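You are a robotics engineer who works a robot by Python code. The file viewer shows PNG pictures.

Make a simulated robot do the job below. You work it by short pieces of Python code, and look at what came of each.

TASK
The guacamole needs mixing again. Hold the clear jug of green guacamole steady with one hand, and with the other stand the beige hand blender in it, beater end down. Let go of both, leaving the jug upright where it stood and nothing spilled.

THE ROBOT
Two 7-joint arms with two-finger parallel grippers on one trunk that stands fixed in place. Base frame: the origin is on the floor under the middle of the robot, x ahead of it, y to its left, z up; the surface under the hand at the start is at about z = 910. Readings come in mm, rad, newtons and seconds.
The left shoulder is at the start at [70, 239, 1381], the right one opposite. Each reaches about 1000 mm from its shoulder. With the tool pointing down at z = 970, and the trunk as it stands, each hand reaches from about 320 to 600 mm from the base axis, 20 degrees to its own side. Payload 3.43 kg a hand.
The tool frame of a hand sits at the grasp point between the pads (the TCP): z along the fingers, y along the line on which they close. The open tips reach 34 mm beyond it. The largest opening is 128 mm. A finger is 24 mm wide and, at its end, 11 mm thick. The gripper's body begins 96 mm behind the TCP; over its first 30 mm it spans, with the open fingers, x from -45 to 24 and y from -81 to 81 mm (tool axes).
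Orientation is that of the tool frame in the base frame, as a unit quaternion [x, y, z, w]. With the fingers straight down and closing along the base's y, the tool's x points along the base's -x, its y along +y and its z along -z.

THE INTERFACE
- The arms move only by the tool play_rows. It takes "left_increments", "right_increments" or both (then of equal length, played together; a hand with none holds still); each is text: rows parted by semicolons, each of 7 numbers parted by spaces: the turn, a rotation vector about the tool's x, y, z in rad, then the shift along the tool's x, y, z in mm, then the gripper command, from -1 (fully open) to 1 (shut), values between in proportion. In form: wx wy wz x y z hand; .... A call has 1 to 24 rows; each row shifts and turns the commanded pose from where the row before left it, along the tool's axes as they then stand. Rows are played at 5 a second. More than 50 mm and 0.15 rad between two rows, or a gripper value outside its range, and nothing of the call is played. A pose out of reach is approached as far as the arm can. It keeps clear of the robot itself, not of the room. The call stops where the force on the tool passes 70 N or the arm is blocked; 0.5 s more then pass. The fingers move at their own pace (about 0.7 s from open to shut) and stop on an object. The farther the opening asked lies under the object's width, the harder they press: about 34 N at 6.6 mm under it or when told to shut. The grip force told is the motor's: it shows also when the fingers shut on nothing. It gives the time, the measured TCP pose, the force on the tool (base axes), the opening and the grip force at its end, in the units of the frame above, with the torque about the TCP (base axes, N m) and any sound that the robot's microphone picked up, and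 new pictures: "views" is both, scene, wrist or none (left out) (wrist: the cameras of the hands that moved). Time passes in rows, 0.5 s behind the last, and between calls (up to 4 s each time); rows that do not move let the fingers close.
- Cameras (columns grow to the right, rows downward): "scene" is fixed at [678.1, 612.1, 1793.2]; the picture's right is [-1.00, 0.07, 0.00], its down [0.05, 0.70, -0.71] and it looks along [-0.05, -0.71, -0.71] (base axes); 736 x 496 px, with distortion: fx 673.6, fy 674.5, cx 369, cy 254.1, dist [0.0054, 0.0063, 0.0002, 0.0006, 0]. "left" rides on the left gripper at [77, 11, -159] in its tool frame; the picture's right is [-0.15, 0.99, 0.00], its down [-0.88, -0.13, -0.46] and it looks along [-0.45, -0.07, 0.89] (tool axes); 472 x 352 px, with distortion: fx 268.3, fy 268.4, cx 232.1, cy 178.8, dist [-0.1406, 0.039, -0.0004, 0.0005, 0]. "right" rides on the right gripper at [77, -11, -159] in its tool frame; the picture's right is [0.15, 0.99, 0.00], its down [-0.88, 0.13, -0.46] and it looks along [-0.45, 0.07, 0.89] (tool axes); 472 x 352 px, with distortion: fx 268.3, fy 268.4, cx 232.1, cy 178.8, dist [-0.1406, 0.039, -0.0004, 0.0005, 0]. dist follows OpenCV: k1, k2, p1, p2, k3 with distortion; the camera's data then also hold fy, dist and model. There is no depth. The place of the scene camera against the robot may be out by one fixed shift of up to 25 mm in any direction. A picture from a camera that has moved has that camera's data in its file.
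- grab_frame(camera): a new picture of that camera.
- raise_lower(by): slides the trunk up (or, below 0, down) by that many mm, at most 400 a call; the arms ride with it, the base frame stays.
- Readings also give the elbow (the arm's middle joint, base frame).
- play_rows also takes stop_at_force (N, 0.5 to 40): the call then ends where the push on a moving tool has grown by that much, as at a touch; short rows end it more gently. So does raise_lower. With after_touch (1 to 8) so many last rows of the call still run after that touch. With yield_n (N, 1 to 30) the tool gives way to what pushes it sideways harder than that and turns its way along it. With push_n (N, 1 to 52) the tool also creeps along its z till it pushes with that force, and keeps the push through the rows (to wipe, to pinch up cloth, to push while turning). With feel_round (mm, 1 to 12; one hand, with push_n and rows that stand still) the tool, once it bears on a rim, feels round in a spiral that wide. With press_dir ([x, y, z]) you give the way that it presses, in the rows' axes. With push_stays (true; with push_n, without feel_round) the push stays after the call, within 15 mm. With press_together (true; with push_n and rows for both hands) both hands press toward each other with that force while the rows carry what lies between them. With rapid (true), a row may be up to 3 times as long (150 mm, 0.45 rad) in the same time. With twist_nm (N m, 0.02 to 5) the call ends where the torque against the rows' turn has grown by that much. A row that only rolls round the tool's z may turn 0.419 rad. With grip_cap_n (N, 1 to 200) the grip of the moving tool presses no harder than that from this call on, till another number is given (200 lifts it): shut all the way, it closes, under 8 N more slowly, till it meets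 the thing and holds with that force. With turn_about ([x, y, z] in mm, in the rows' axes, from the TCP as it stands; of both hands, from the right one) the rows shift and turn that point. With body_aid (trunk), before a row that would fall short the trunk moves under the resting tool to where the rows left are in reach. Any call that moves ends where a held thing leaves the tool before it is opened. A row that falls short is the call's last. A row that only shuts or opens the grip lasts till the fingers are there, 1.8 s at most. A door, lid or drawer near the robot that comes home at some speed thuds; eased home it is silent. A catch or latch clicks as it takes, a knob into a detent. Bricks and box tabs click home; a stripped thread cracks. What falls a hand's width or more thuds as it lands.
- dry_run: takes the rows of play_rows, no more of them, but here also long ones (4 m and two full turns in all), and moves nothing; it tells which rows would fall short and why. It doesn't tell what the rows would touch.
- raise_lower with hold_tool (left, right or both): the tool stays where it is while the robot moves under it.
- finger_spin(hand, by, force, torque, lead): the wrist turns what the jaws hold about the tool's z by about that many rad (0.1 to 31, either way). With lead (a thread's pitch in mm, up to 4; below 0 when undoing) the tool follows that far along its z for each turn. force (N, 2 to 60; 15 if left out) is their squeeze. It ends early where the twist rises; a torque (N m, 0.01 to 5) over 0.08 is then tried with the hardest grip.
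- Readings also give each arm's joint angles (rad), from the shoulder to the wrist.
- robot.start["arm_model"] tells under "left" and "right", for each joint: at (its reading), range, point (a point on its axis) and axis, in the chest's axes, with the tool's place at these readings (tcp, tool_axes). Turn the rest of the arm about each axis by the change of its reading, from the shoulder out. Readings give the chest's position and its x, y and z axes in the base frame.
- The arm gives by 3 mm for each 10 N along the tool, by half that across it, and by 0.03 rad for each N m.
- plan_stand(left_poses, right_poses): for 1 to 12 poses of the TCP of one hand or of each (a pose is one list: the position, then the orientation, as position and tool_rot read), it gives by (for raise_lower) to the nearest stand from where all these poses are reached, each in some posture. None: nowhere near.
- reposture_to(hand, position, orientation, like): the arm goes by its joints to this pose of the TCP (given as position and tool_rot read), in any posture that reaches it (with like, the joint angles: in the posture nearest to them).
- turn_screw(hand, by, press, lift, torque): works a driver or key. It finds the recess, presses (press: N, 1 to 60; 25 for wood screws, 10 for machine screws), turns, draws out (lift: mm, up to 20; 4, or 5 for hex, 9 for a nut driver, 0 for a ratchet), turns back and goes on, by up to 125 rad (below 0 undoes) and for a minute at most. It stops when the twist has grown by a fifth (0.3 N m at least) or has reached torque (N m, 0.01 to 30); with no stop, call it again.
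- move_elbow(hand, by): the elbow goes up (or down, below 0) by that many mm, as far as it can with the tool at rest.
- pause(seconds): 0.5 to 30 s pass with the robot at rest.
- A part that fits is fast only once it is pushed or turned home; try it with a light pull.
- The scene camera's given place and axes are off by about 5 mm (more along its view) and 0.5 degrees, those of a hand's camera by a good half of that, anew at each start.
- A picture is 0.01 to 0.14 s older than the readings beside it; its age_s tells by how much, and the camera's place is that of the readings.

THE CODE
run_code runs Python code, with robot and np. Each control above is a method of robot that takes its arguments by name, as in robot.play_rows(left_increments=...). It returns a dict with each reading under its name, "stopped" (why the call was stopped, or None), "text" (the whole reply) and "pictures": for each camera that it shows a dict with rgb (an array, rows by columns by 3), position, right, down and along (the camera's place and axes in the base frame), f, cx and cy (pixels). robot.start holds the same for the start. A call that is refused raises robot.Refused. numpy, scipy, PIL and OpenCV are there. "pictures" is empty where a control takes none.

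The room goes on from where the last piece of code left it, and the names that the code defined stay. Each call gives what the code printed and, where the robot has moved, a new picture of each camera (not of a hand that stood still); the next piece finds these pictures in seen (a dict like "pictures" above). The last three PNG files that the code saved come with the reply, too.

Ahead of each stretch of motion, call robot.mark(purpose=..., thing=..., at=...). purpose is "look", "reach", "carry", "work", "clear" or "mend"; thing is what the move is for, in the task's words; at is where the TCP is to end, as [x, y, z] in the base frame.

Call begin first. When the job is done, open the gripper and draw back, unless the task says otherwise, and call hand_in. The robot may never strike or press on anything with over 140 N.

Request:
begin()

```text
The code runs in /workdir/runs/start0.
time_s: 0.0
left_position: [473.2, 338.6, 1311.4]
left_tool_rot: [-0.002, 1.0, 0.0, 0.0]
left_wrist_force: [0.2, 0.0, 0.3]
left_moment: [0.01, 0.02, 0.01]
left_grip_width: 128.2
left_grasp_force: 0.1
left_joint angles: [-0.442, 2.281, 0.56, 2.107, 2.129, -1.264, 0.803]
left_elbow: [222.7, 552.6, 1631.8]
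right_position: [434.1, -84.0, 1397.6]
right_tool_rot: [0.0, 1.0, 0.0, -0.001]
right_wrist_force: [-0.5, -0.4, -0.1]
right_moment: [0.02, 0.06, 0.0]
right_grip_width: 128.0
right_grasp_force: 0.1
right_joint angles: [2.241, 0.504, -1.635, 2.025, -0.932, 1.557, -1.646]
right_elbow: [378.0, -417.1, 1621.0]
trunk travel left (down, up): [-861.0, 79.0]
chest position: [3.4, 0.8, 1380.0]
chest axes: [[1.0, -0.0002, -0.0033], [0.0002, 1.0, -0.0008], [0.0033, 0.0008, 1.0]]
at 0 s; pictures: scene, right, left
```

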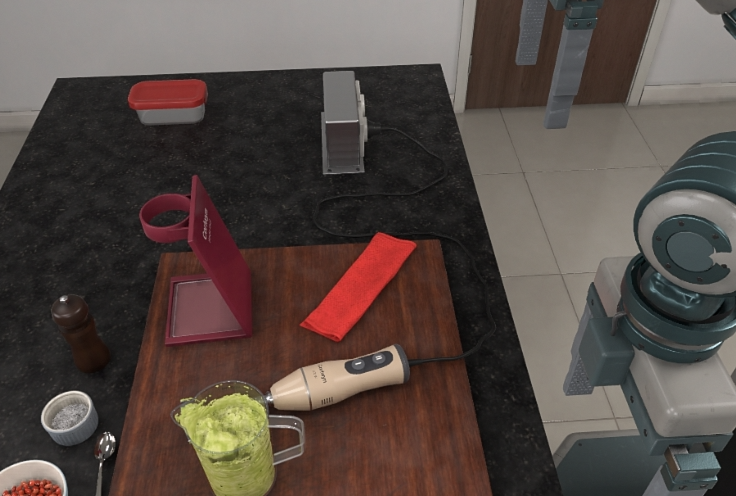

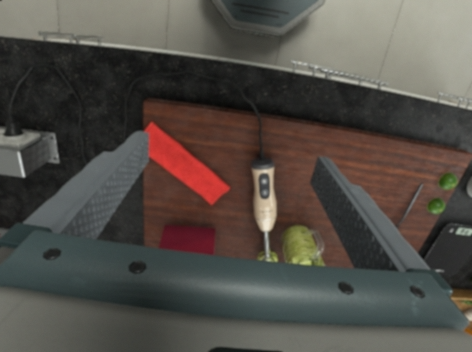

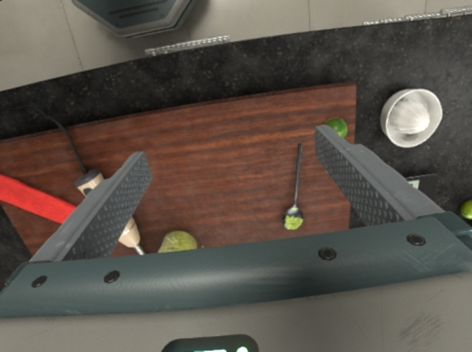

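```python
import cv2, json
from PIL import Image
S=robot.start
print(S.keys())
for k,v in S['pictures'].items():
    print(k,{a:(b if a!='rgb' else b.shape) for a,b in v.items()})
print(S['arm_model'])
for k,v in S['pictures'].items():
    im=Image.fromarray(v['rgb']); s=2 if k=='scene' else 3
    im.resize((im.width*s,im.height*s),Image.LANCZOS).save(f'{k}0.png')
```

```text
dict_keys(['stopped', 'text', 'time_s', 'left_position', 'left_tool_rot', 'left_wrist_force', 'left_moment', 'left_grip_width', 'left_grasp_force', 'left_joint angles', 'left_elbow', 'right_position', 'right_tool_rot', 'right_wrist_force', 'right_moment', 'right_grip_width', 'right_grasp_force', 'right_joint angles', 'right_elbow', 'trunk travel left (down, up)', 'chest position', 'chest axes', 'pictures', 'arm_model'])
scene {'position': array([ 678.1,  612.1, 1793.2]), 'right': array([-0.9978,  0.0661,  0.    ]), 'down': array([ 0.0467,  0.7037, -0.709 ]), 'along': array([-0.0469, -0.7074, -0.7052]), 'f': 673.6, 'cx': 369.0, 'cy': 254.1, 'fy': 674.5, 'dist': array([0.0054, 0.0063, 0.0002, 0.0006, 0.    ]), 'model': 'radial', 'age_s': 0.073, 'rgb': (496, 736, 3)}
right {'position': array([ 357. ,  -94.8, 1558.6]), 'right': array([-0.1468,  0.9891, -0.0021]), 'down': array([0.881 , 0.1317, 0.4544]), 'along': array([ 0.4497,  0.0649, -0.8908]), 'f': 268.3, 'cx': 232.1, 'cy': 178.8, 'fy': 268.4, 'dist': array([-0.1406,  0.039 , -0.0004,  0.0005,  0.    ]), 'model': 'radial', 'age_s': 0.018, 'rgb': (352, 472, 3)}
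left {'position': array([ 395.9,  348.2, 1469.7]), 'right': array([ 0.1446,  0.9895, -0.0019]), 'down': array([ 0.8805, -0.1278,  0.4565]), 'along': array([ 0.4515, -0.0677, -0.8897]), 'f': 268.3, 'cx': 232.1, 'cy': 178.8, 'fy': 268.4, 'dist': array([-0.1406,  0.039 , -0.0004,  0.0005,  0.    ]), 'model': 'radial', 'age_s': 0.021, 'rgb': (352, 472, 3)}
{'left': {'at': [-0.44209, 2.28149, 0.56025, 2.10591, 2.1293, -1.26397, 0.8032], 'range': [[-1.15192, 2.96706], [-0.40143, 2.56563], [-2.56563, 2.56563], [0.03491, 2.51327], [-2.86234, 2.86234], [-2.00713, 2.00713], [-3.00197, 3.00197]], 'point': [[65.4, 162.1, 0.7], [65.4, 238.3, 0.8], [101.0, 335.6, 76.8], [214.8, 551.4, 254.2], [309.8, 493.2, 238.8], [462.2, 336.5, 170.7], [462.6, 336.6, 115.7]], 'axis': [[0.0, -1.0, -0.0008], [0.9053, 0.0004, -0.4248], [-0.2771, -0.7574, -0.5912], [0.2084, 0.5533, -0.8065], [-0.6655, 0.6845, 0.2977], [-0.7182, -0.6958, -0.0059], [-0.0074, -0.0008, 1.0]], 'slides': [False, False, False, False, False, False, False], 'tcp': [463.9, 336.7, -65.3], 'tool_axes': [[-1.0, -0.0019, -0.0074], [-0.0019, 1.0, 0.0007], [0.0074, 0.0008, -1.0]]}, 'right': {'at': [2.24048, 0.5051, -1.6352, 2.02458, -0.9327, 1.55648, -1.64585], 'range': [[-1.15192, 2.96706], [-0.40143, 2.56563], [-2.56563, 2.56563], [0.03491, 2.51327], [-2.86234, 2.86234], [-2.00713, 2.00713], [-3.00197, 3.00197]], 'point': [[65.4, -164.5, 0.4], [65.4, -240.6, 0.4], [153.4, -302.9, 70.4], [372.2, -419.6, 242.1], [406.4, -313.9, 260.3], [423.7, -85.7, 257.3], [424.0, -85.7, 202.3]], 'axis': [[0.0, -1.0, -0.0008], [0.6233, 0.0007, -0.782], [0.6843, -0.4844, 0.5451], [-0.5977, 0.0557, 0.7998], [0.0754, 0.9971, -0.0131], [-0.9971, 0.0754, -0.0056], [0.0057, 0.0009, -1.0]], 'slides': [False, False, False, False, False, False, False], 'tcp':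 [425.0, -85.5, 21.3], 'tool_axes': [[-1.0, 0.0004, -0.0057], [0.0004, 1.0, 0.0009], [0.0057, 0.0009, -1.0]]}}
at 0 s; pictures: scene0.png, right0.png, left0.png
```

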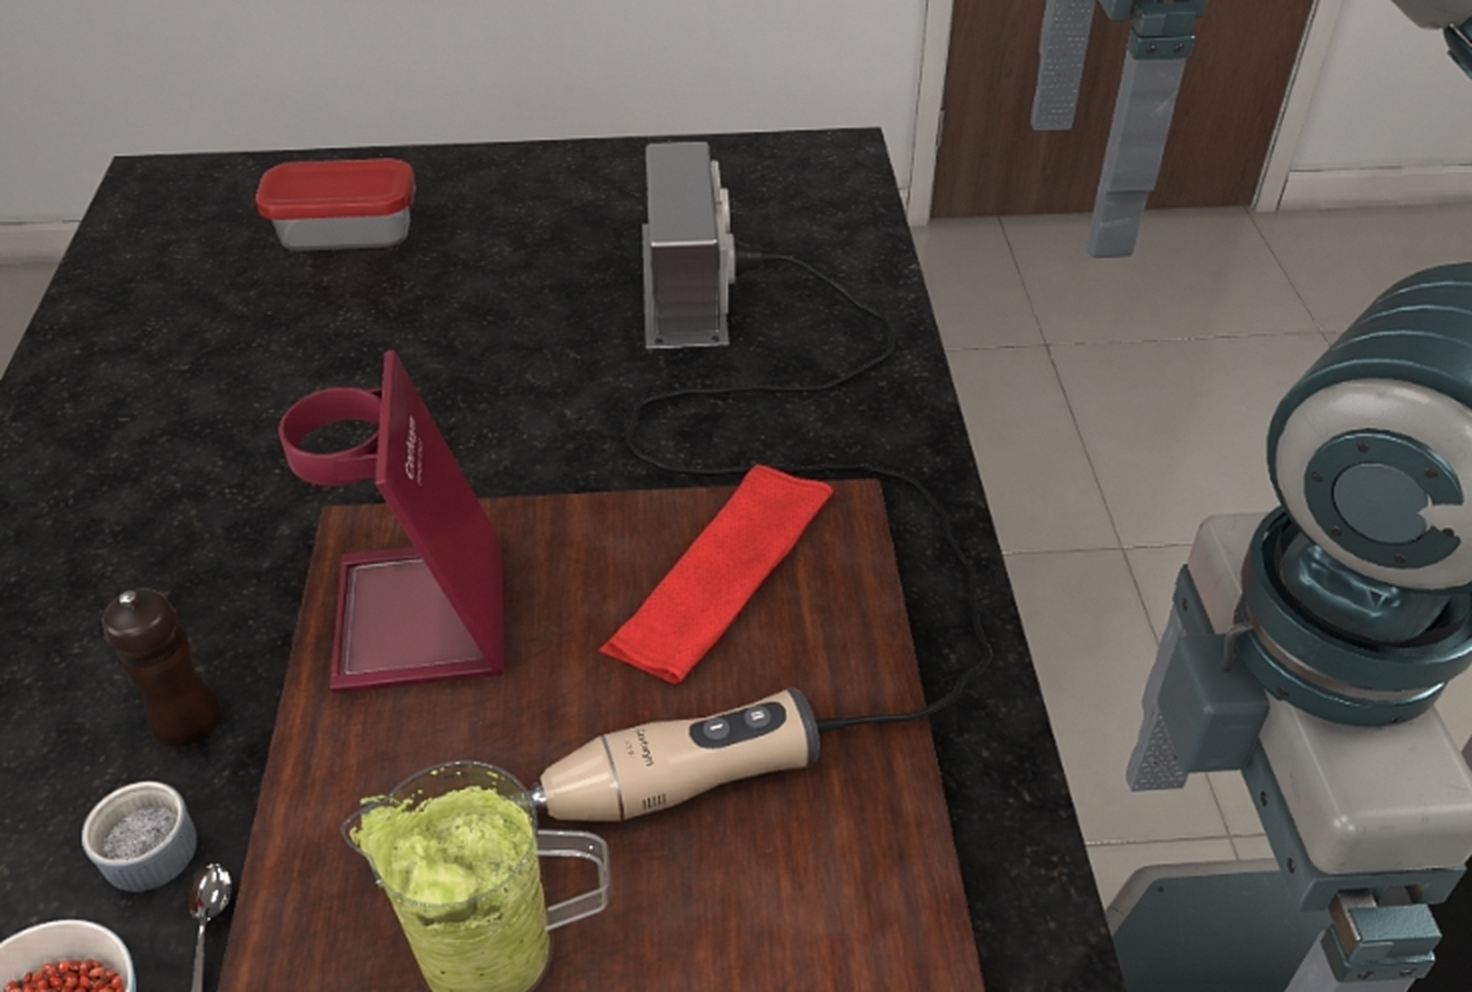

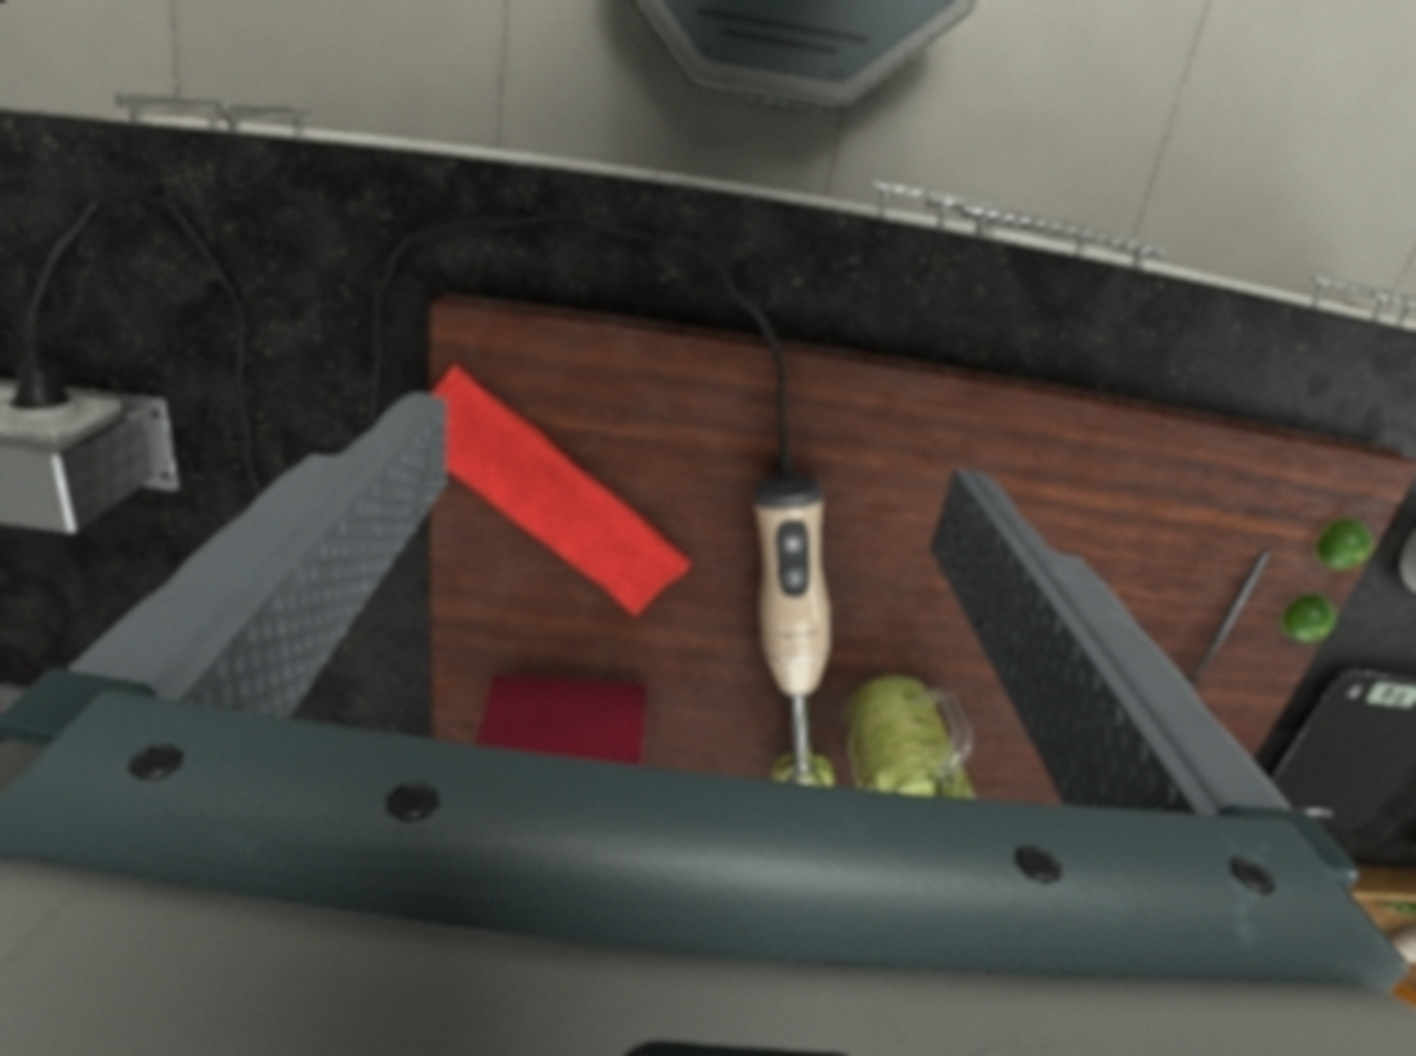

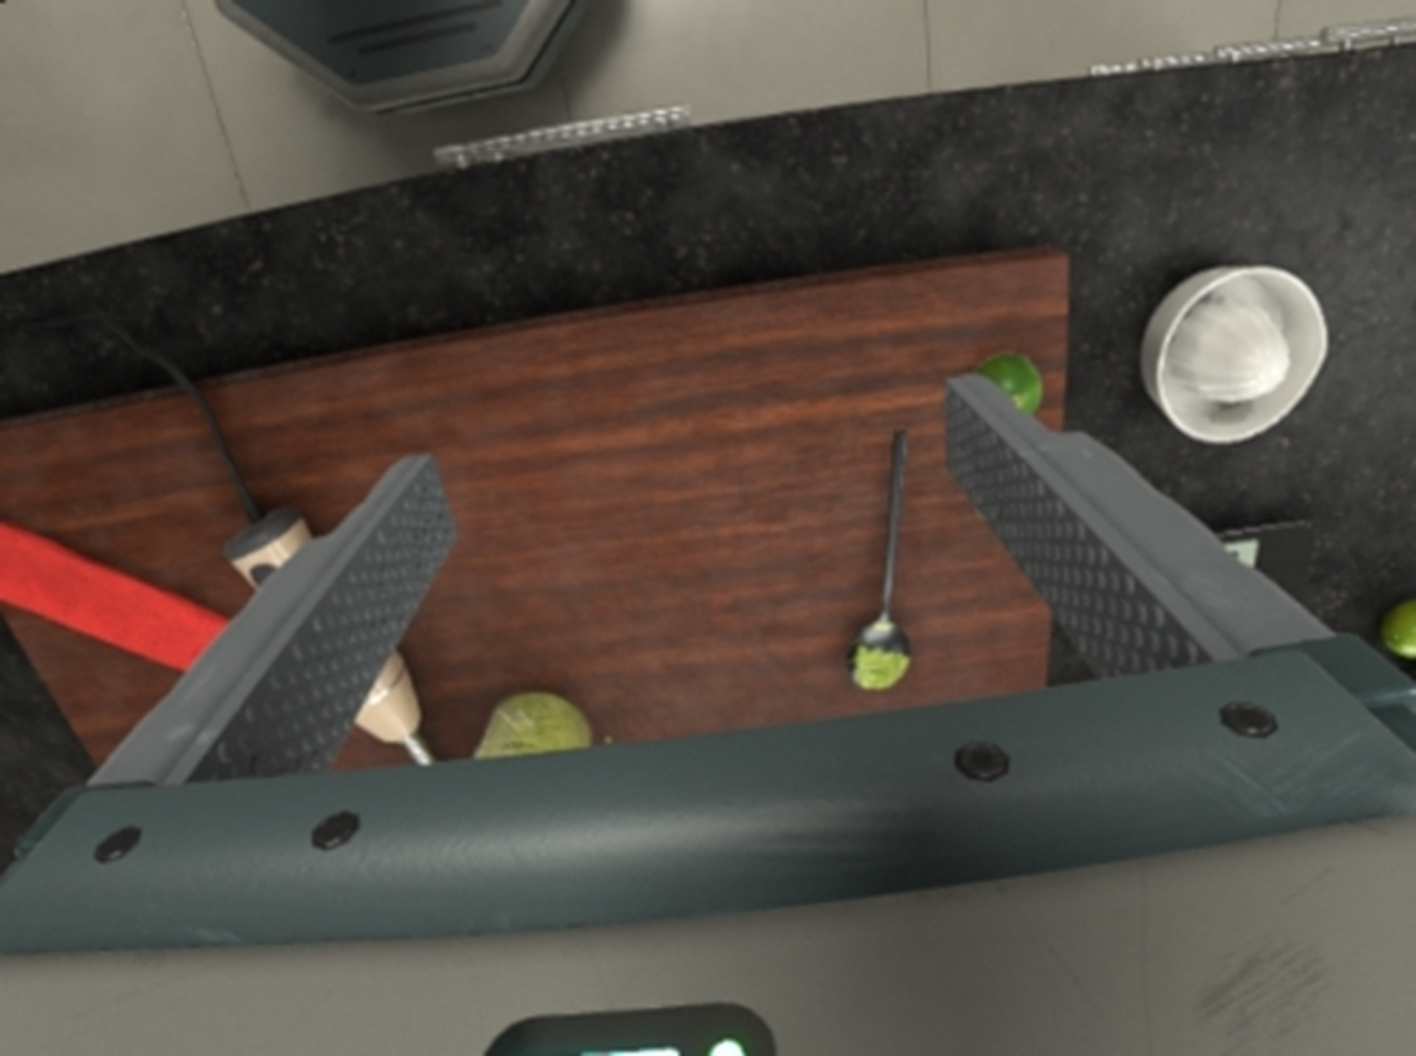

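```python
from scipy.spatial.transform import Rotation as Rot, Slerp
np.set_printoptions(precision=3,suppress=True,linewidth=150)
def K(c): return np.array([[c['f'],0,c['cx']],[0,c['fy'],c['cy']],[0,0,1.]])
def Rc(c):
    M=np.array([c['right'],c['down'],c['along']],float).T
    u,s,vt=np.linalg.svd(M); return u@vt
def ray(c,u,v):
    p=cv2.undistortPointsIter(np.array([[[u,v]]],float),K(c),np.array(c['dist'],float),None,None,(cv2.TERM_CRITERIA_COUNT|cv2.TERM_CRITERIA_EPS,100,1e-9))[0,0]
    d=Rc(c)@np.array([p[0],p[1],1.]); return np.array(c['position'],float),d/np.linalg.norm(d)
def onz(c,u,v,z):
    o,d=ray(c,u,v); return o+d*(z-o[2])/d[2]
def proj(c,P):
    P=np.atleast_2d(np.array(P,float)); q=(P-np.array(c['position']))@Rc(c)
    return cv2.projectPoints(q,np.zeros(3),np.zeros(3),K(c),np.array(c['dist'],float))[0][:,0]
def tri(*obs):
    A=np.zeros((3,3));b=np.zeros(3);rs=[]
    for c,u,v in obs:
        o,d=ray(c,u,v);M=np.eye(3)-np.outer(d,d);A+=M;b+=M@o;rs.append((o,M))
    P=np.linalg.solve(A,b); return P,[round(float(np.linalg.norm(M@(P-o))),1) for o,M in rs]
def avg(cam,n=6):
    fs=[]
    for i in range(n):
        r=robot.grab_frame(camera=cam); c=r['pictures'][cam]; fs.append(c['rgb'].astype(float))
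    c=dict(c); c['rgb']=np.mean(fs,0).clip(0,255).astype(np.uint8); return c
def crop(c,x0,y0,x1,y1,s,name,gamma=1,pts=None,lines=None,grid=10):
    im=c['rgb'][y0:y1,x0:x1]
    im=(255*(im/255.)**gamma).astype(np.uint8)
    im=cv2.resize(im,None,fx=s,fy=s,interpolation=cv2.INTER_CUBIC).copy()
    f=lambda p:(int(round((p[0]-x0+.5)*s-.5)),int(round((p[1]-y0+.5)*s-.5)))
    if grid:
        for x in range((x0//grid+1)*grid,x1,grid):
            p=f((x,y0)); cv2.line(im,(p[0],0),(p[0],8),(255,255,0),1); cv2.putText(im,str(x),(p[0]-12,20),0,.38,(255,255,0),1)
        for y in range((y0//grid+1)*grid,y1,grid):
            p=f((x0,y)); cv2.line(im,(0,p[1]),(8,p[1]),(255,255,0),1); cv2.putText(im,str(y),(10,p[1]+4),0,.38,(255,255,0),1)
    if pts is not None:
        for p in pts: cv2.circle(im,f(p),2,(0,255,255),-1)
    if lines is not None:
        for L in lines: cv2.polylines(im,[np.array([f(p) for p in L],np.int32)],False,(0,255,255),1,cv2.LINE_AA)
    Image.fromarray(im).save(name)
sc0=avg('scene');r0=avg('right');l0=avg('left')
crop(sc0,155,360,325,496,8,'a.png',.8)
crop(sc0,255,325,435,425,8,'b.png',.8)
crop(r0,225,140,345,276,8,'c.png',.8)
```

```text
at 0 s; pictures: a.png, b.png, c.png
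```

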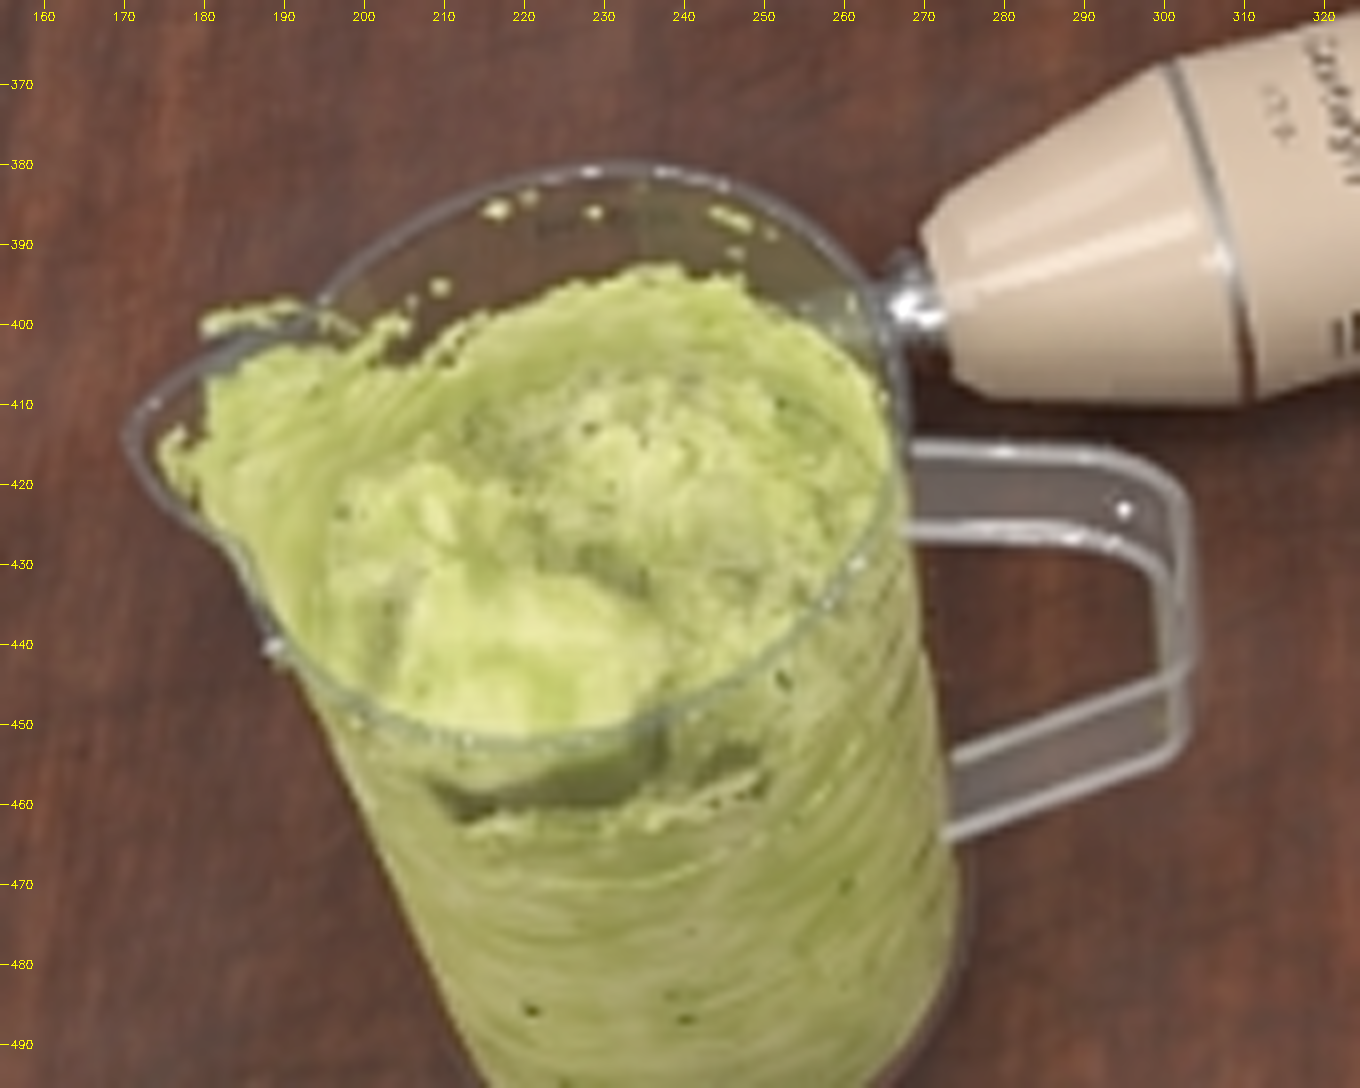

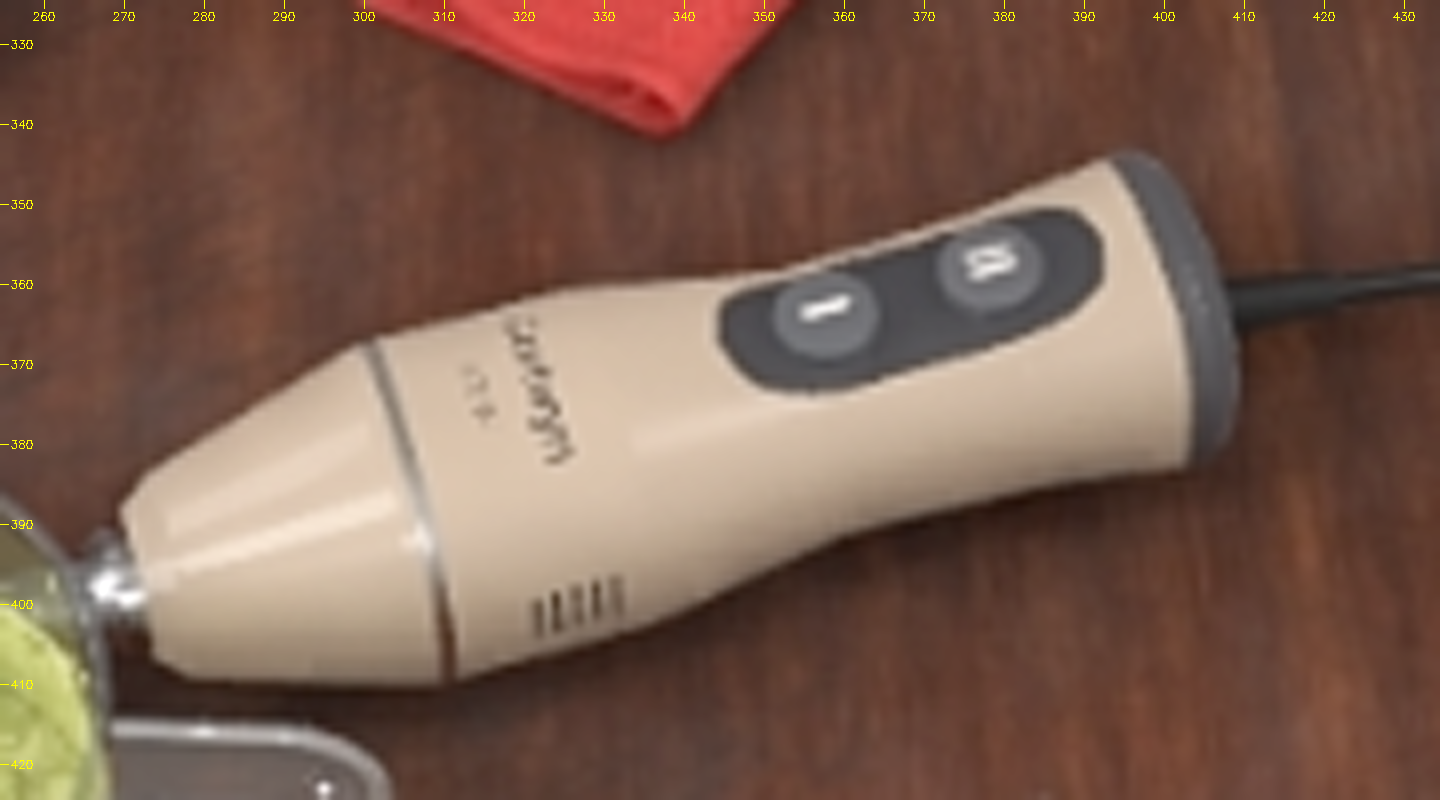

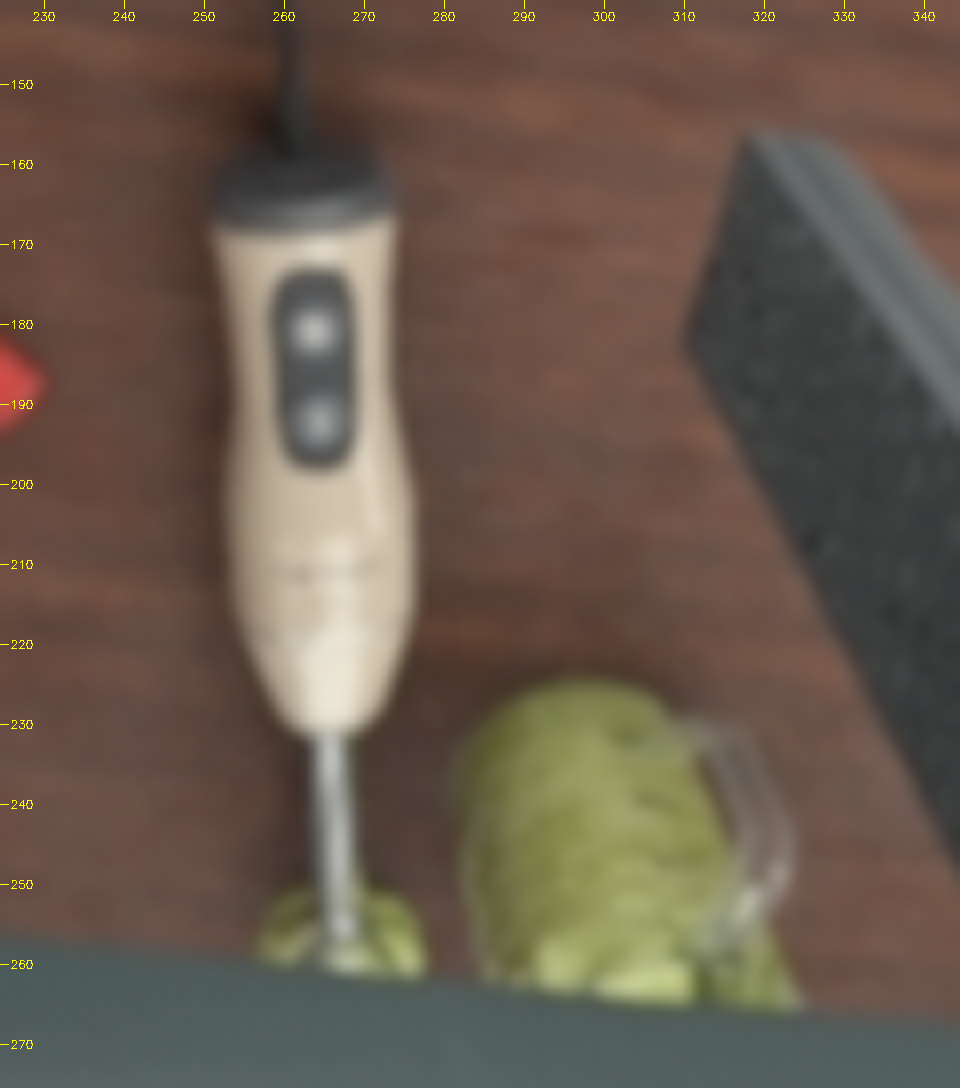

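```python
print('btnII',tri((sc0,378.3,357.3),(r0,263.7,180.7)))
print('btnI',tri((sc0,357.7,363),(r0,264.4,192.3)))
print('cloth1',tri((sc0,416,244.5),(r0,152,121.5)))
print('cloth2',tri((sc0,338,341.5),(r0,230,188)))
print('cloth3',tri((sc0,300,325),(r0,212.5,205.5)))
print('board near right',tri((sc0,439.5,239.5),(r0,143.5,102)))
print('spoon end',tri((l0,299.5,143.3),(r0,422,183.5)))
print('board near left',tri((l0,356,85),(r0,472,154)))
print('neck',tri((l0,135.5,244),(r0,265.8,230),(sc0,271.5,397)))
print('cord',tri((l0,85,172.5),(r0,261.5,160),(sc0,406,363)))
crop(l0,60,150,220,270,8,'a.png',.8)
crop(r0,120,80,250,220,8,'b.png',.7)
crop(sc0,280,100,520,400,4,'c.png',.55,grid=20)
```

```text
btnII (array([629.665,  22.707, 997.139]), [4.9, 4.9])
btnI (array([660.13 ,  30.704, 997.254]), [5.0, 5.0])
cloth1 (array([ 539.191, -255.031,  951.139]), [4.2, 4.2])
cloth2 (array([687.642, -49.251, 947.489]), [5.3, 5.3])
cloth3 (array([747.868, -87.897, 946.883]), [5.7, 5.7])
board near right (array([ 495.492, -276.887,  942.235]), [7.2, 7.2])
spoon end (array([594.427, 454.988, 963.922]), [1.4, 1.4])
board near left (array([494.028, 571.85 , 952.881]), [0.8, 0.8])
neck (array([784.077,  61.351, 980.095]), [6.4, 4.5, 9.6])
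cord (array([586.714,  10.529, 975.024]), [7.9, 5.3, 10.6])
at 0 s; pictures: a.png, b.png, c.png
```

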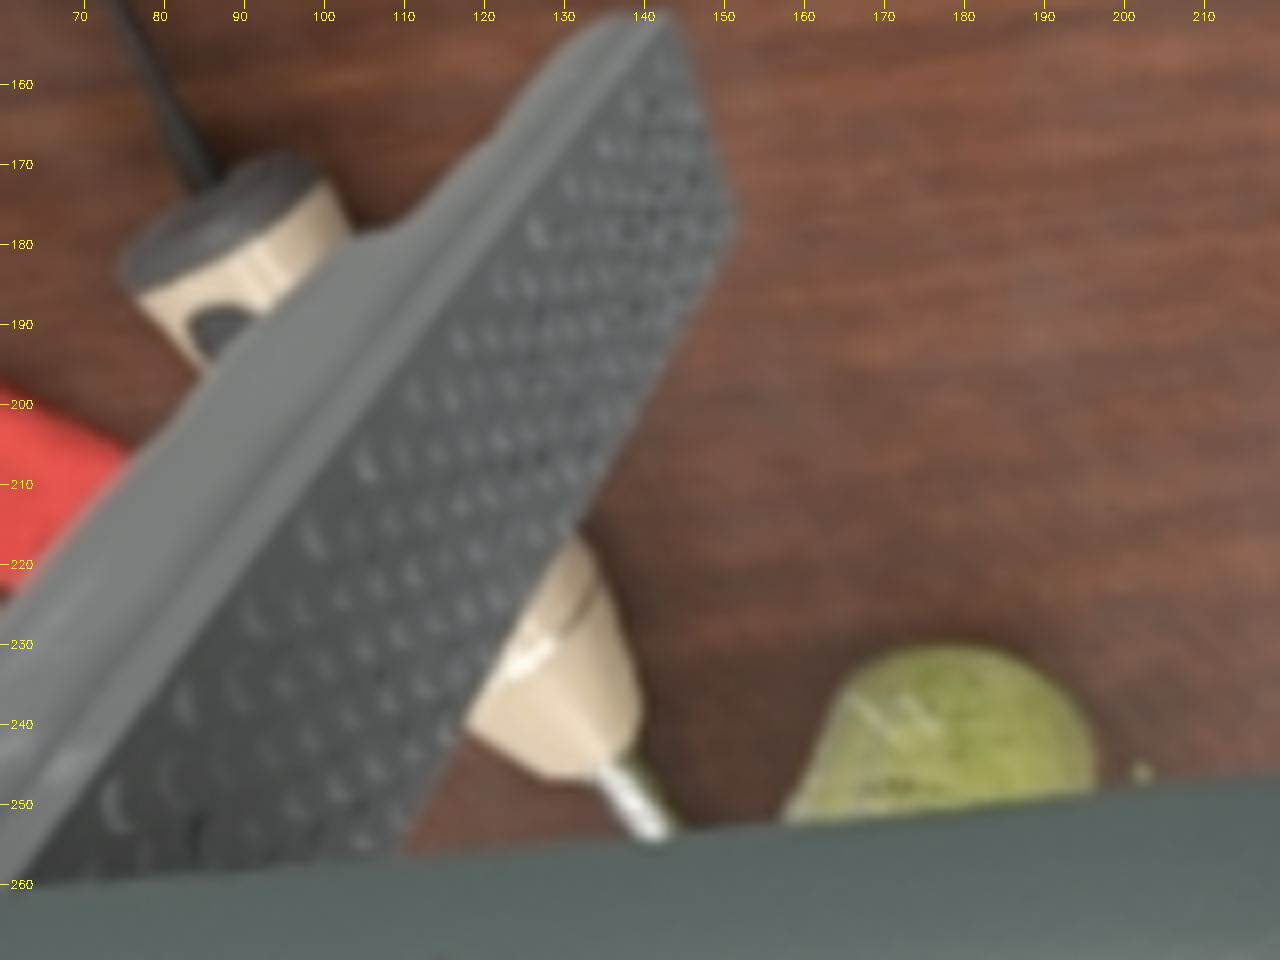

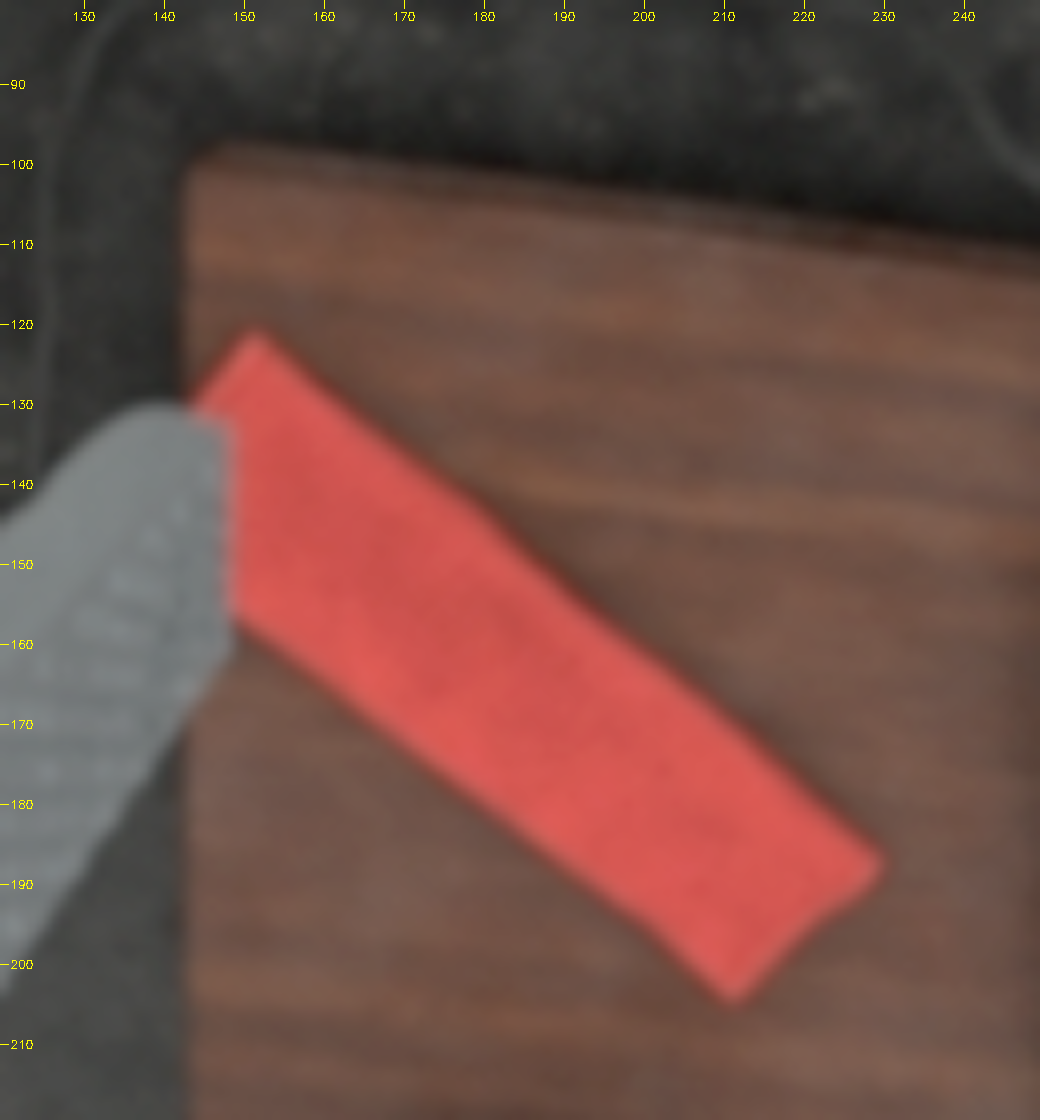

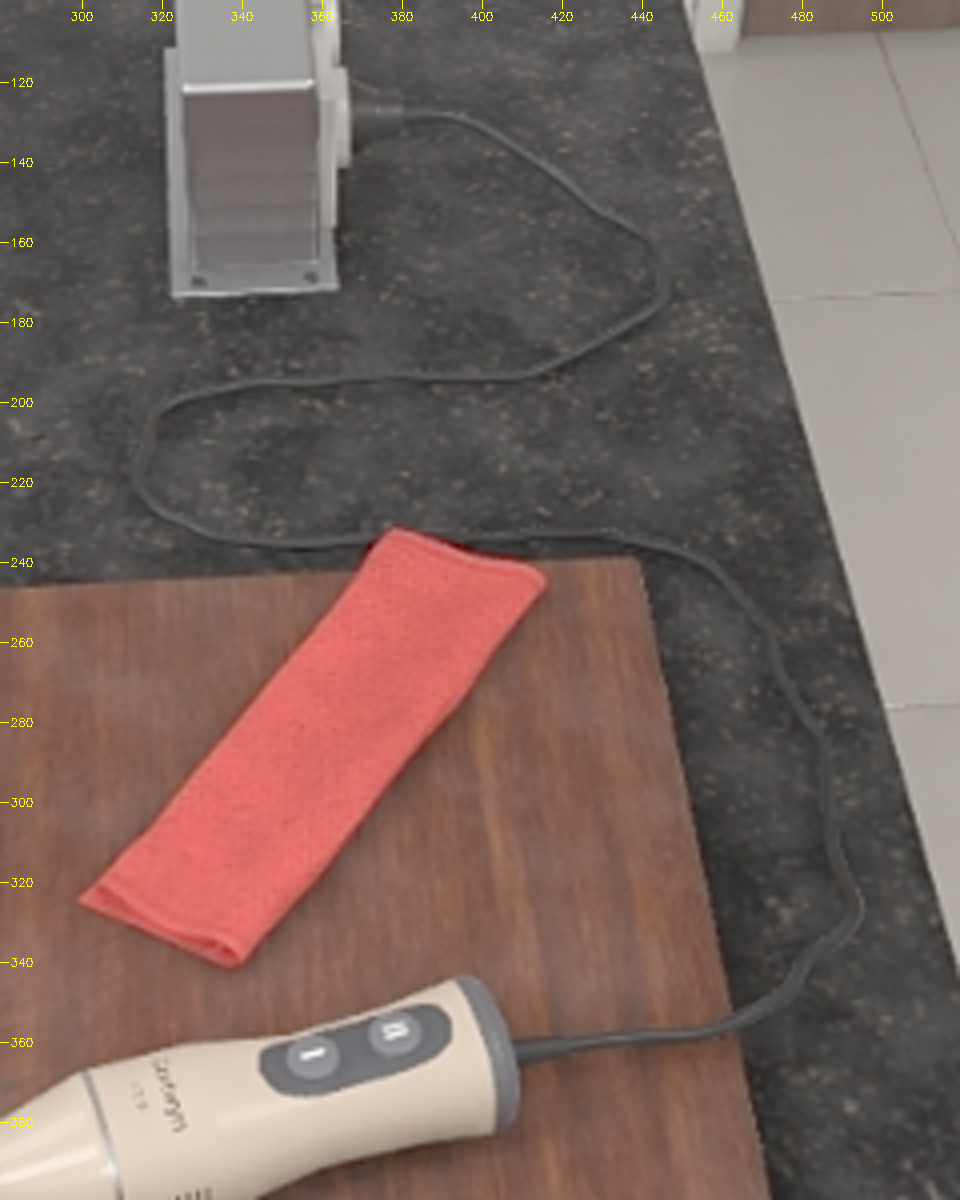

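```python
def tips(p,q,w=128):
    R=Rot.from_quat(q).as_matrix(); L=[]
    for s in(-1,1):
        L.append([np.array(p)+R@np.array([x,s*y,34]) for x,y in[(-12,w/2),(12,w/2),(12,w/2+11),(-12,w/2+11),(-12,w/2)]])
    return L
crop(sc0,500,30,600,140,9,'a.png',.8,lines=[proj(sc0,L) for L in tips(S['right_position'],S['right_tool_rot'])])
crop(sc0,545,340,625,420,10,'b.png',.8,lines=[proj(sc0,L) for L in tips(S['left_position'],S['left_tool_rot'])])
crop(r0,110,110,350,210,5,'c.png',.8,lines=[proj(r0,L) for L in tips(S['right_position'],S['right_tool_rot'])])
for L in tips(S['right_position'],S['right_tool_rot'])+tips(S['left_position'],S['left_tool_rot']): print(np.c_[np.array(L),proj(sc0,L)][:4])
```

```text
[[ 446.032 -148.    1363.576  512.584   62.975]
 [ 422.032 -148.    1363.624  531.362   62.283]
 [ 422.032 -159.    1363.624  529.326   57.943]
 [ 446.032 -159.    1363.576  510.716   58.623]]
[[ 446.032  -20.    1363.576  537.139  120.144]
 [ 422.032  -20.    1363.624  558.117  119.295]
 [ 422.032   -9.    1363.624  560.718  124.832]
 [ 446.032   -9.    1363.576  539.526  125.697]]
[[ 485.456  274.649 1277.4    556.418  385.79 ]
 [ 461.456  274.553 1277.4    582.454  384.254]
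 [ 461.5    263.553 1277.4    578.92   374.189]
 [ 485.5    263.649 1277.4    553.208  375.689]]
[[ 484.944  402.647 1277.4    600.998  525.797]
 [ 460.944  402.551 1277.4    631.529  523.732]
 [ 460.9    413.551 1277.4    636.583  538.055]
 [ 484.9    413.647 1277.4    605.588  540.177]]
at 0 s; pictures: a.png, b.png, c.png
```

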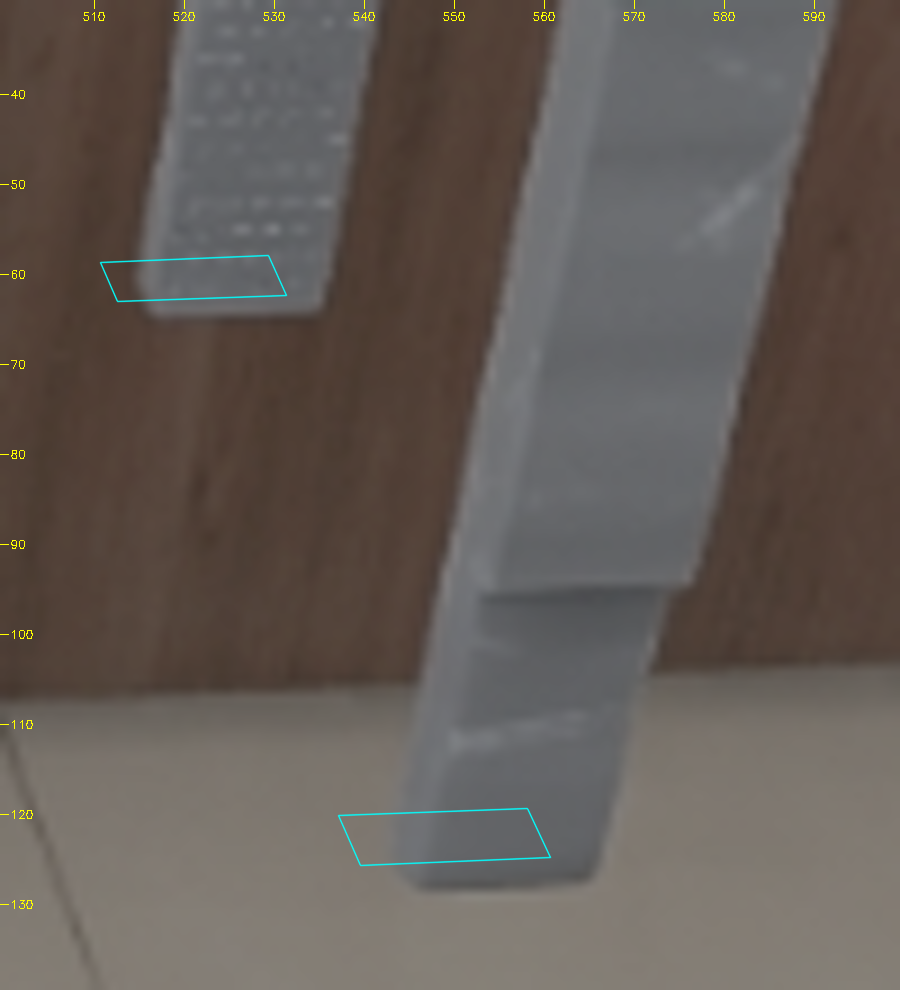

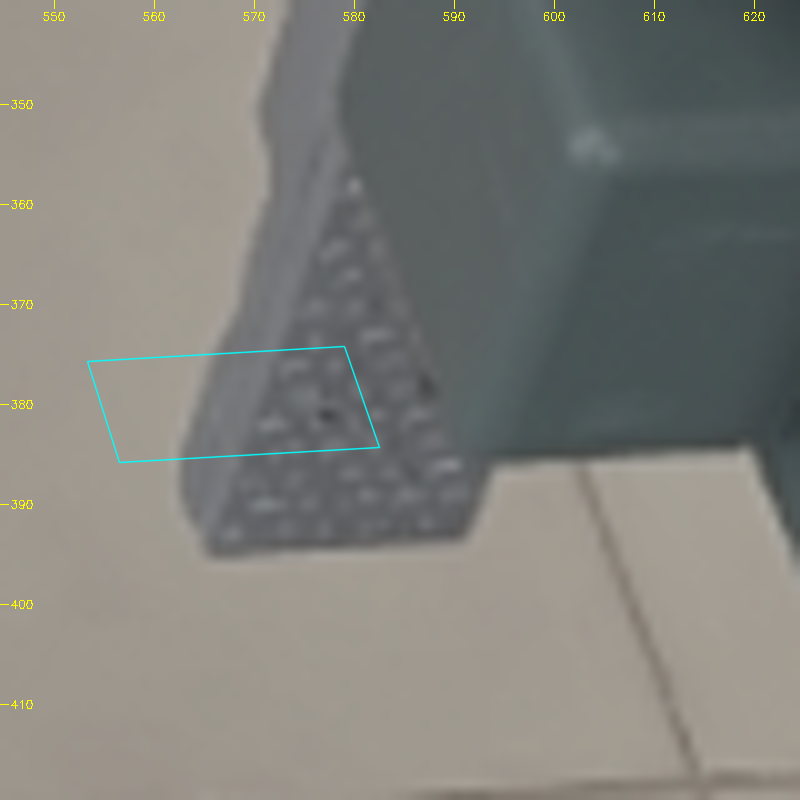

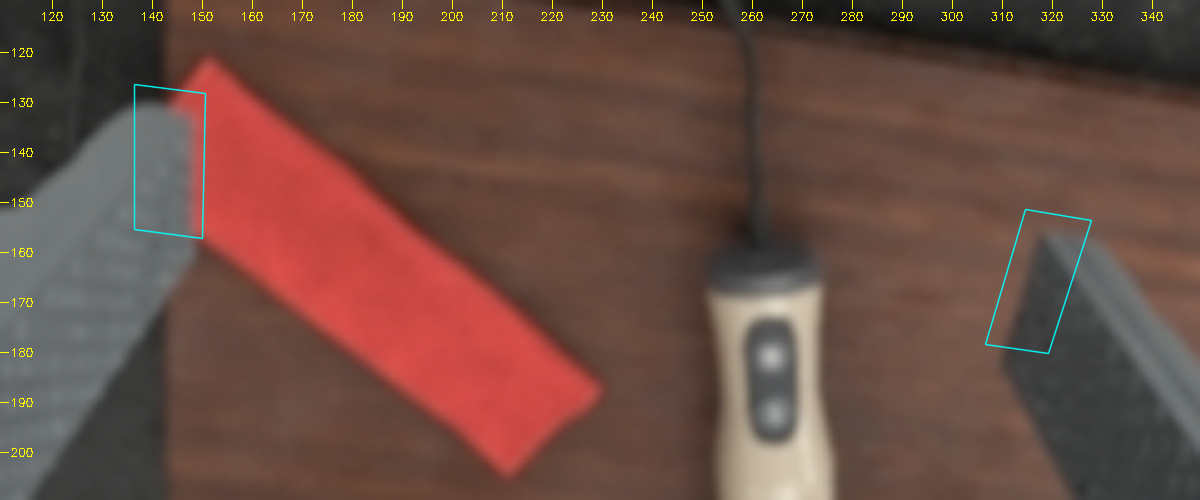

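```python
from scipy.optimize import least_squares
def adj(c,p):
    # p: shift (camera axes), turn (camera axes)
    R=Rc(c); d=dict(c); d['position']=np.array(c['position'])+R@p[:3]; R2=R@Rot.from_rotvec(p[3:6]).as_matrix()
    d['right'],d['down'],d['along']=R2.T; return d
TR=tips(S['right_position'],S['right_tool_rot']);TL=tips(S['left_position'],S['left_tool_rot'])
known=[('s',sc0,TR[0][0],(516.7,65.0)),('s',sc0,TR[0][1],(535.4,64.3)),('s',sc0,TR[1][2],(566,127.5)),('s',sc0,TR[1][3],(545.3,128.6)),
('s',sc0,TL[0][0],(565.2,395.3)),('s',sc0,TL[0][1],(591.5,393.7)),
('r',r0,TR[0][1],(148.3,131.5)),('r',r0,TR[0][0],(148.5,160.8)),('r',r0,TR[1][1],(318,155.5)),('r',r0,TR[1][0],(309.8,182.5)),
('l',l0,TL[0][1],(143.8,150.8)),('l',l0,TL[0][0],(152,177.3)),('l',l0,TL[1][1],(315.5,126.3)),('l',l0,TL[1][0],(315.3,155.5))]
feats={'btnII':[('s',sc0,378.3,357.3),('r',r0,263.7,180.7)],'btnI':[('s',sc0,357.7,363),('r',r0,264.4,192.3)],
'c1':[('s',sc0,416,243.5),('r',r0,151.3,120.3)],'c2':[('s',sc0,339,340.5),('r',r0,230.3,187.3)],'c3':[('s',sc0,299.3,324.5),('r',r0,211.3,205.3)],
'bnr':[('s',sc0,439,239.3),('r',r0,142.7,100.7)],'spoon':[('l',l0,299.5,143.3),('r',r0,422,183.5)],
'panel':[('s',sc0,392,354),('r',r0,263.5,173),('l',l0,85.3,188.3)]}
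def bundle(known,feats):
    names=list(feats); ix={'s':0,'r':6,'l':12}; sg={'s':.6,'r':.7,'l':.7}
    P0=[tri(*[(c,u,v) for _,c,u,v in feats[n]])[0] for n in names]
    def res(x):
        r=list(x[0:3]/14)+list(x[3:6]/.007)+list(x[6:9]/3)+list(x[9:12]/.005)+list(x[12:15]/3)+list(x[15:18]/.005)
        for k,c,P,uv in known: r+=list((proj(adj(c,x[ix[k]:ix[k]+6]),P)[0]-uv)/1.0)
        for i,n in enumerate(names):
            for k,c,u,v in feats[n]: r+=list((proj(adj(c,x[ix[k]:ix[k]+6]),x[18+3*i:21+3*i])[0]-(u,v))/sg[k])
        return np.array(r)
    o=least_squares(res,np.r_[np.zeros(18),np.ravel(P0)],x_scale='jac')
    sd=np.sqrt(np.diag(np.linalg.inv(o.jac.T@o.jac)))
    print('cost',o.cost); print(o.x[:18].reshape(3,6))
    for i,n in enumerate(names): print(n,o.x[18+3*i:21+3*i],sd[18+3*i:21+3*i])
    return {k:o.x[ix[k]:ix[k]+6] for k in ix}
cal=bundle(known,feats)
sc=adj(sc0,cal['s']);rc=adj(r0,cal['r']);lc=adj(l0,cal['l'])
print(sc['position'])
```

```text
cost 12.489855296177304
[[-2.539 -6.19  12.593  0.001 -0.001  0.006]
 [-0.55  -3.703  5.44  -0.002 -0.     0.   ]
 [ 3.303  1.483  5.718  0.003  0.001  0.002]]
btnII [ 629.929   17.827 1001.212] [1.728 1.975 3.174]
btnI [ 660.052   25.702 1001.291] [1.821 2.013 3.215]
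c1 [ 539.604 -258.44   955.545] [1.879 3.367 4.694]
c2 [685.306 -53.287 954.019] [2.125 2.447 3.855]
c3 [747.957 -94.327 949.12 ] [2.428 2.758 4.074]
bnr [ 496.016 -280.321  943.559] [1.861 3.633 5.119]
spoon [598.859 460.048 952.258] [3.124 2.874 7.05 ]
panel [ 610.198   13.966 1002.251] [1.591 1.878 3.   ]
[ 679.754  598.668 1788.708]
at 0 s; pictures: none, as the robot has not moved
```

```python
th=np.linspace(0,2*np.pi,181)
def circ(x,y,z,r): return np.c_[x+r*np.cos(th),y+r*np.sin(th),np.full_like(th,z)]
def sd_poly(poly,pts): 
    poly=np.asarray(poly,float); out=[]
    a=poly;b=np.roll(poly,-1,0);ab=b-a;L=(ab**2).sum(1)+1e-12
    for p in pts:
        t=(((p-a)*ab).sum(1)/L).clip(0,1); d=np.sqrt((((a+ab*t[:,None])-p)**2).sum(1).min())
        s=cv2.pointPolygonTest(poly.astype(np.float32),(float(p[0]),float(p[1])),False)
        out.append(-d if s>0 else d)
    return out
def hull(P):
    i=cv2.convexHull(P.astype(np.float32),returnPoints=False)[:,0]; return P[i]
rim=np.array([(230,379.7),(250,383.5),(262,393.5),(268,410),(265.5,425),(255.5,438.5),(240,449),(220,453.5),(200,450),(190,441),(197,394),(210,384.7)])
sil_s=np.array([(196.5,455),(205.5,474),(215,495),(270.3,438),(274,462),(276,475),(274,484),(267,494)])
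sil_r=np.array([(280.7,238),(283,255),(285,262),(297,223.5)])
sil_l=np.array([(178,229.3),(197.5,245),(157.3,250),(164,235),(190,232.5)])
def jres(x,zb=None):
    X,Y,z0,z1,r0_,r1=x
    A=circ(X,Y,z1,r1);B=circ(X,Y,z0,r0_);AB=np.r_[A,B]
    return np.array(sd_poly(proj(sc,A),rim)+sd_poly(hull(proj(sc,AB)),sil_s)+sd_poly(hull(proj(rc,AB)),sil_r)+sd_poly(hull(proj(lc,AB)),sil_l)+[(z0-946)/3])
o=least_squares(jres,[830,150,946,1100,42,50],diff_step=1e-4); J=o.x; print(J,o.cost, np.sqrt(np.diag(np.linalg.inv(o.jac.T@o.jac))))
X,Y,z0,z1,ra,rb=J
crop(sc,155,360,325,496,7,'a.png',.8,lines=[proj(sc,circ(X,Y,z1,rb)),proj(sc,circ(X,Y,z0,ra))])
crop(rc,225,140,345,300,6,'b.png',.8,lines=[proj(rc,circ(X,Y,z1,rb)),proj(rc,circ(X,Y,z0,ra))])
print('spout',onz(sc,170,413,z1))
print('handle top corner',tri((sc,297,423),(rc,319,251)))
print('handle low corner',tri((sc,302,449),(rc,312,231)))
for n,uv in dict(cap=(406,363),ring=(306,388.5),neck=(272,397)).items(): print(n,onz(sc,*uv,976))
for n,uv in dict(cap=(262,162),neck=(265.7,229),bell=(267.3,258),bl=(256.7,259),br=(277.7,260)).items(): print(n,onz(rc,*uv,976))
print('bell in scene',onz(sc,180,399.5,998))
print('stand',[onz(sc,*uv,946) for uv in[(165.5,346),(251,338)]],[onz(sc,*uv,955) for uv in[(171,276)]])
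```

```text
[ 821.689  156.719  944.769 1094.088   42.934   49.46 ] 4.2881509757869205 [0.457 0.924 2.065 1.648 0.653 0.362]
spout [ 888.306  149.055 1094.088]
handle top corner (array([ 742.474,  166.372, 1088.355]), [4.8, 4.8])
handle low corner (array([ 739.628,  164.524, 1021.045]), [2.3, 2.3])
cap [588.513  12.426 976.   ]
ring [735.565  46.198 976.   ]
neck [783.525  56.911 976.   ]
cap [594.461   9.296 976.   ]
neck [785.176  58.066 976.   ]
bell [888.019  84.843 976.   ]
bl [896.087  55.15  976.   ]
br [891.749 116.75  976.   ]
bell in scene [906.453  66.411 998.   ]
stand [array([956.692, -68.808, 946.   ]), array([824.065, -74.854, 946.   ])] [array([ 965.984, -211.629,  955.   ])]
at 0 s; pictures: a.png, b.png
```

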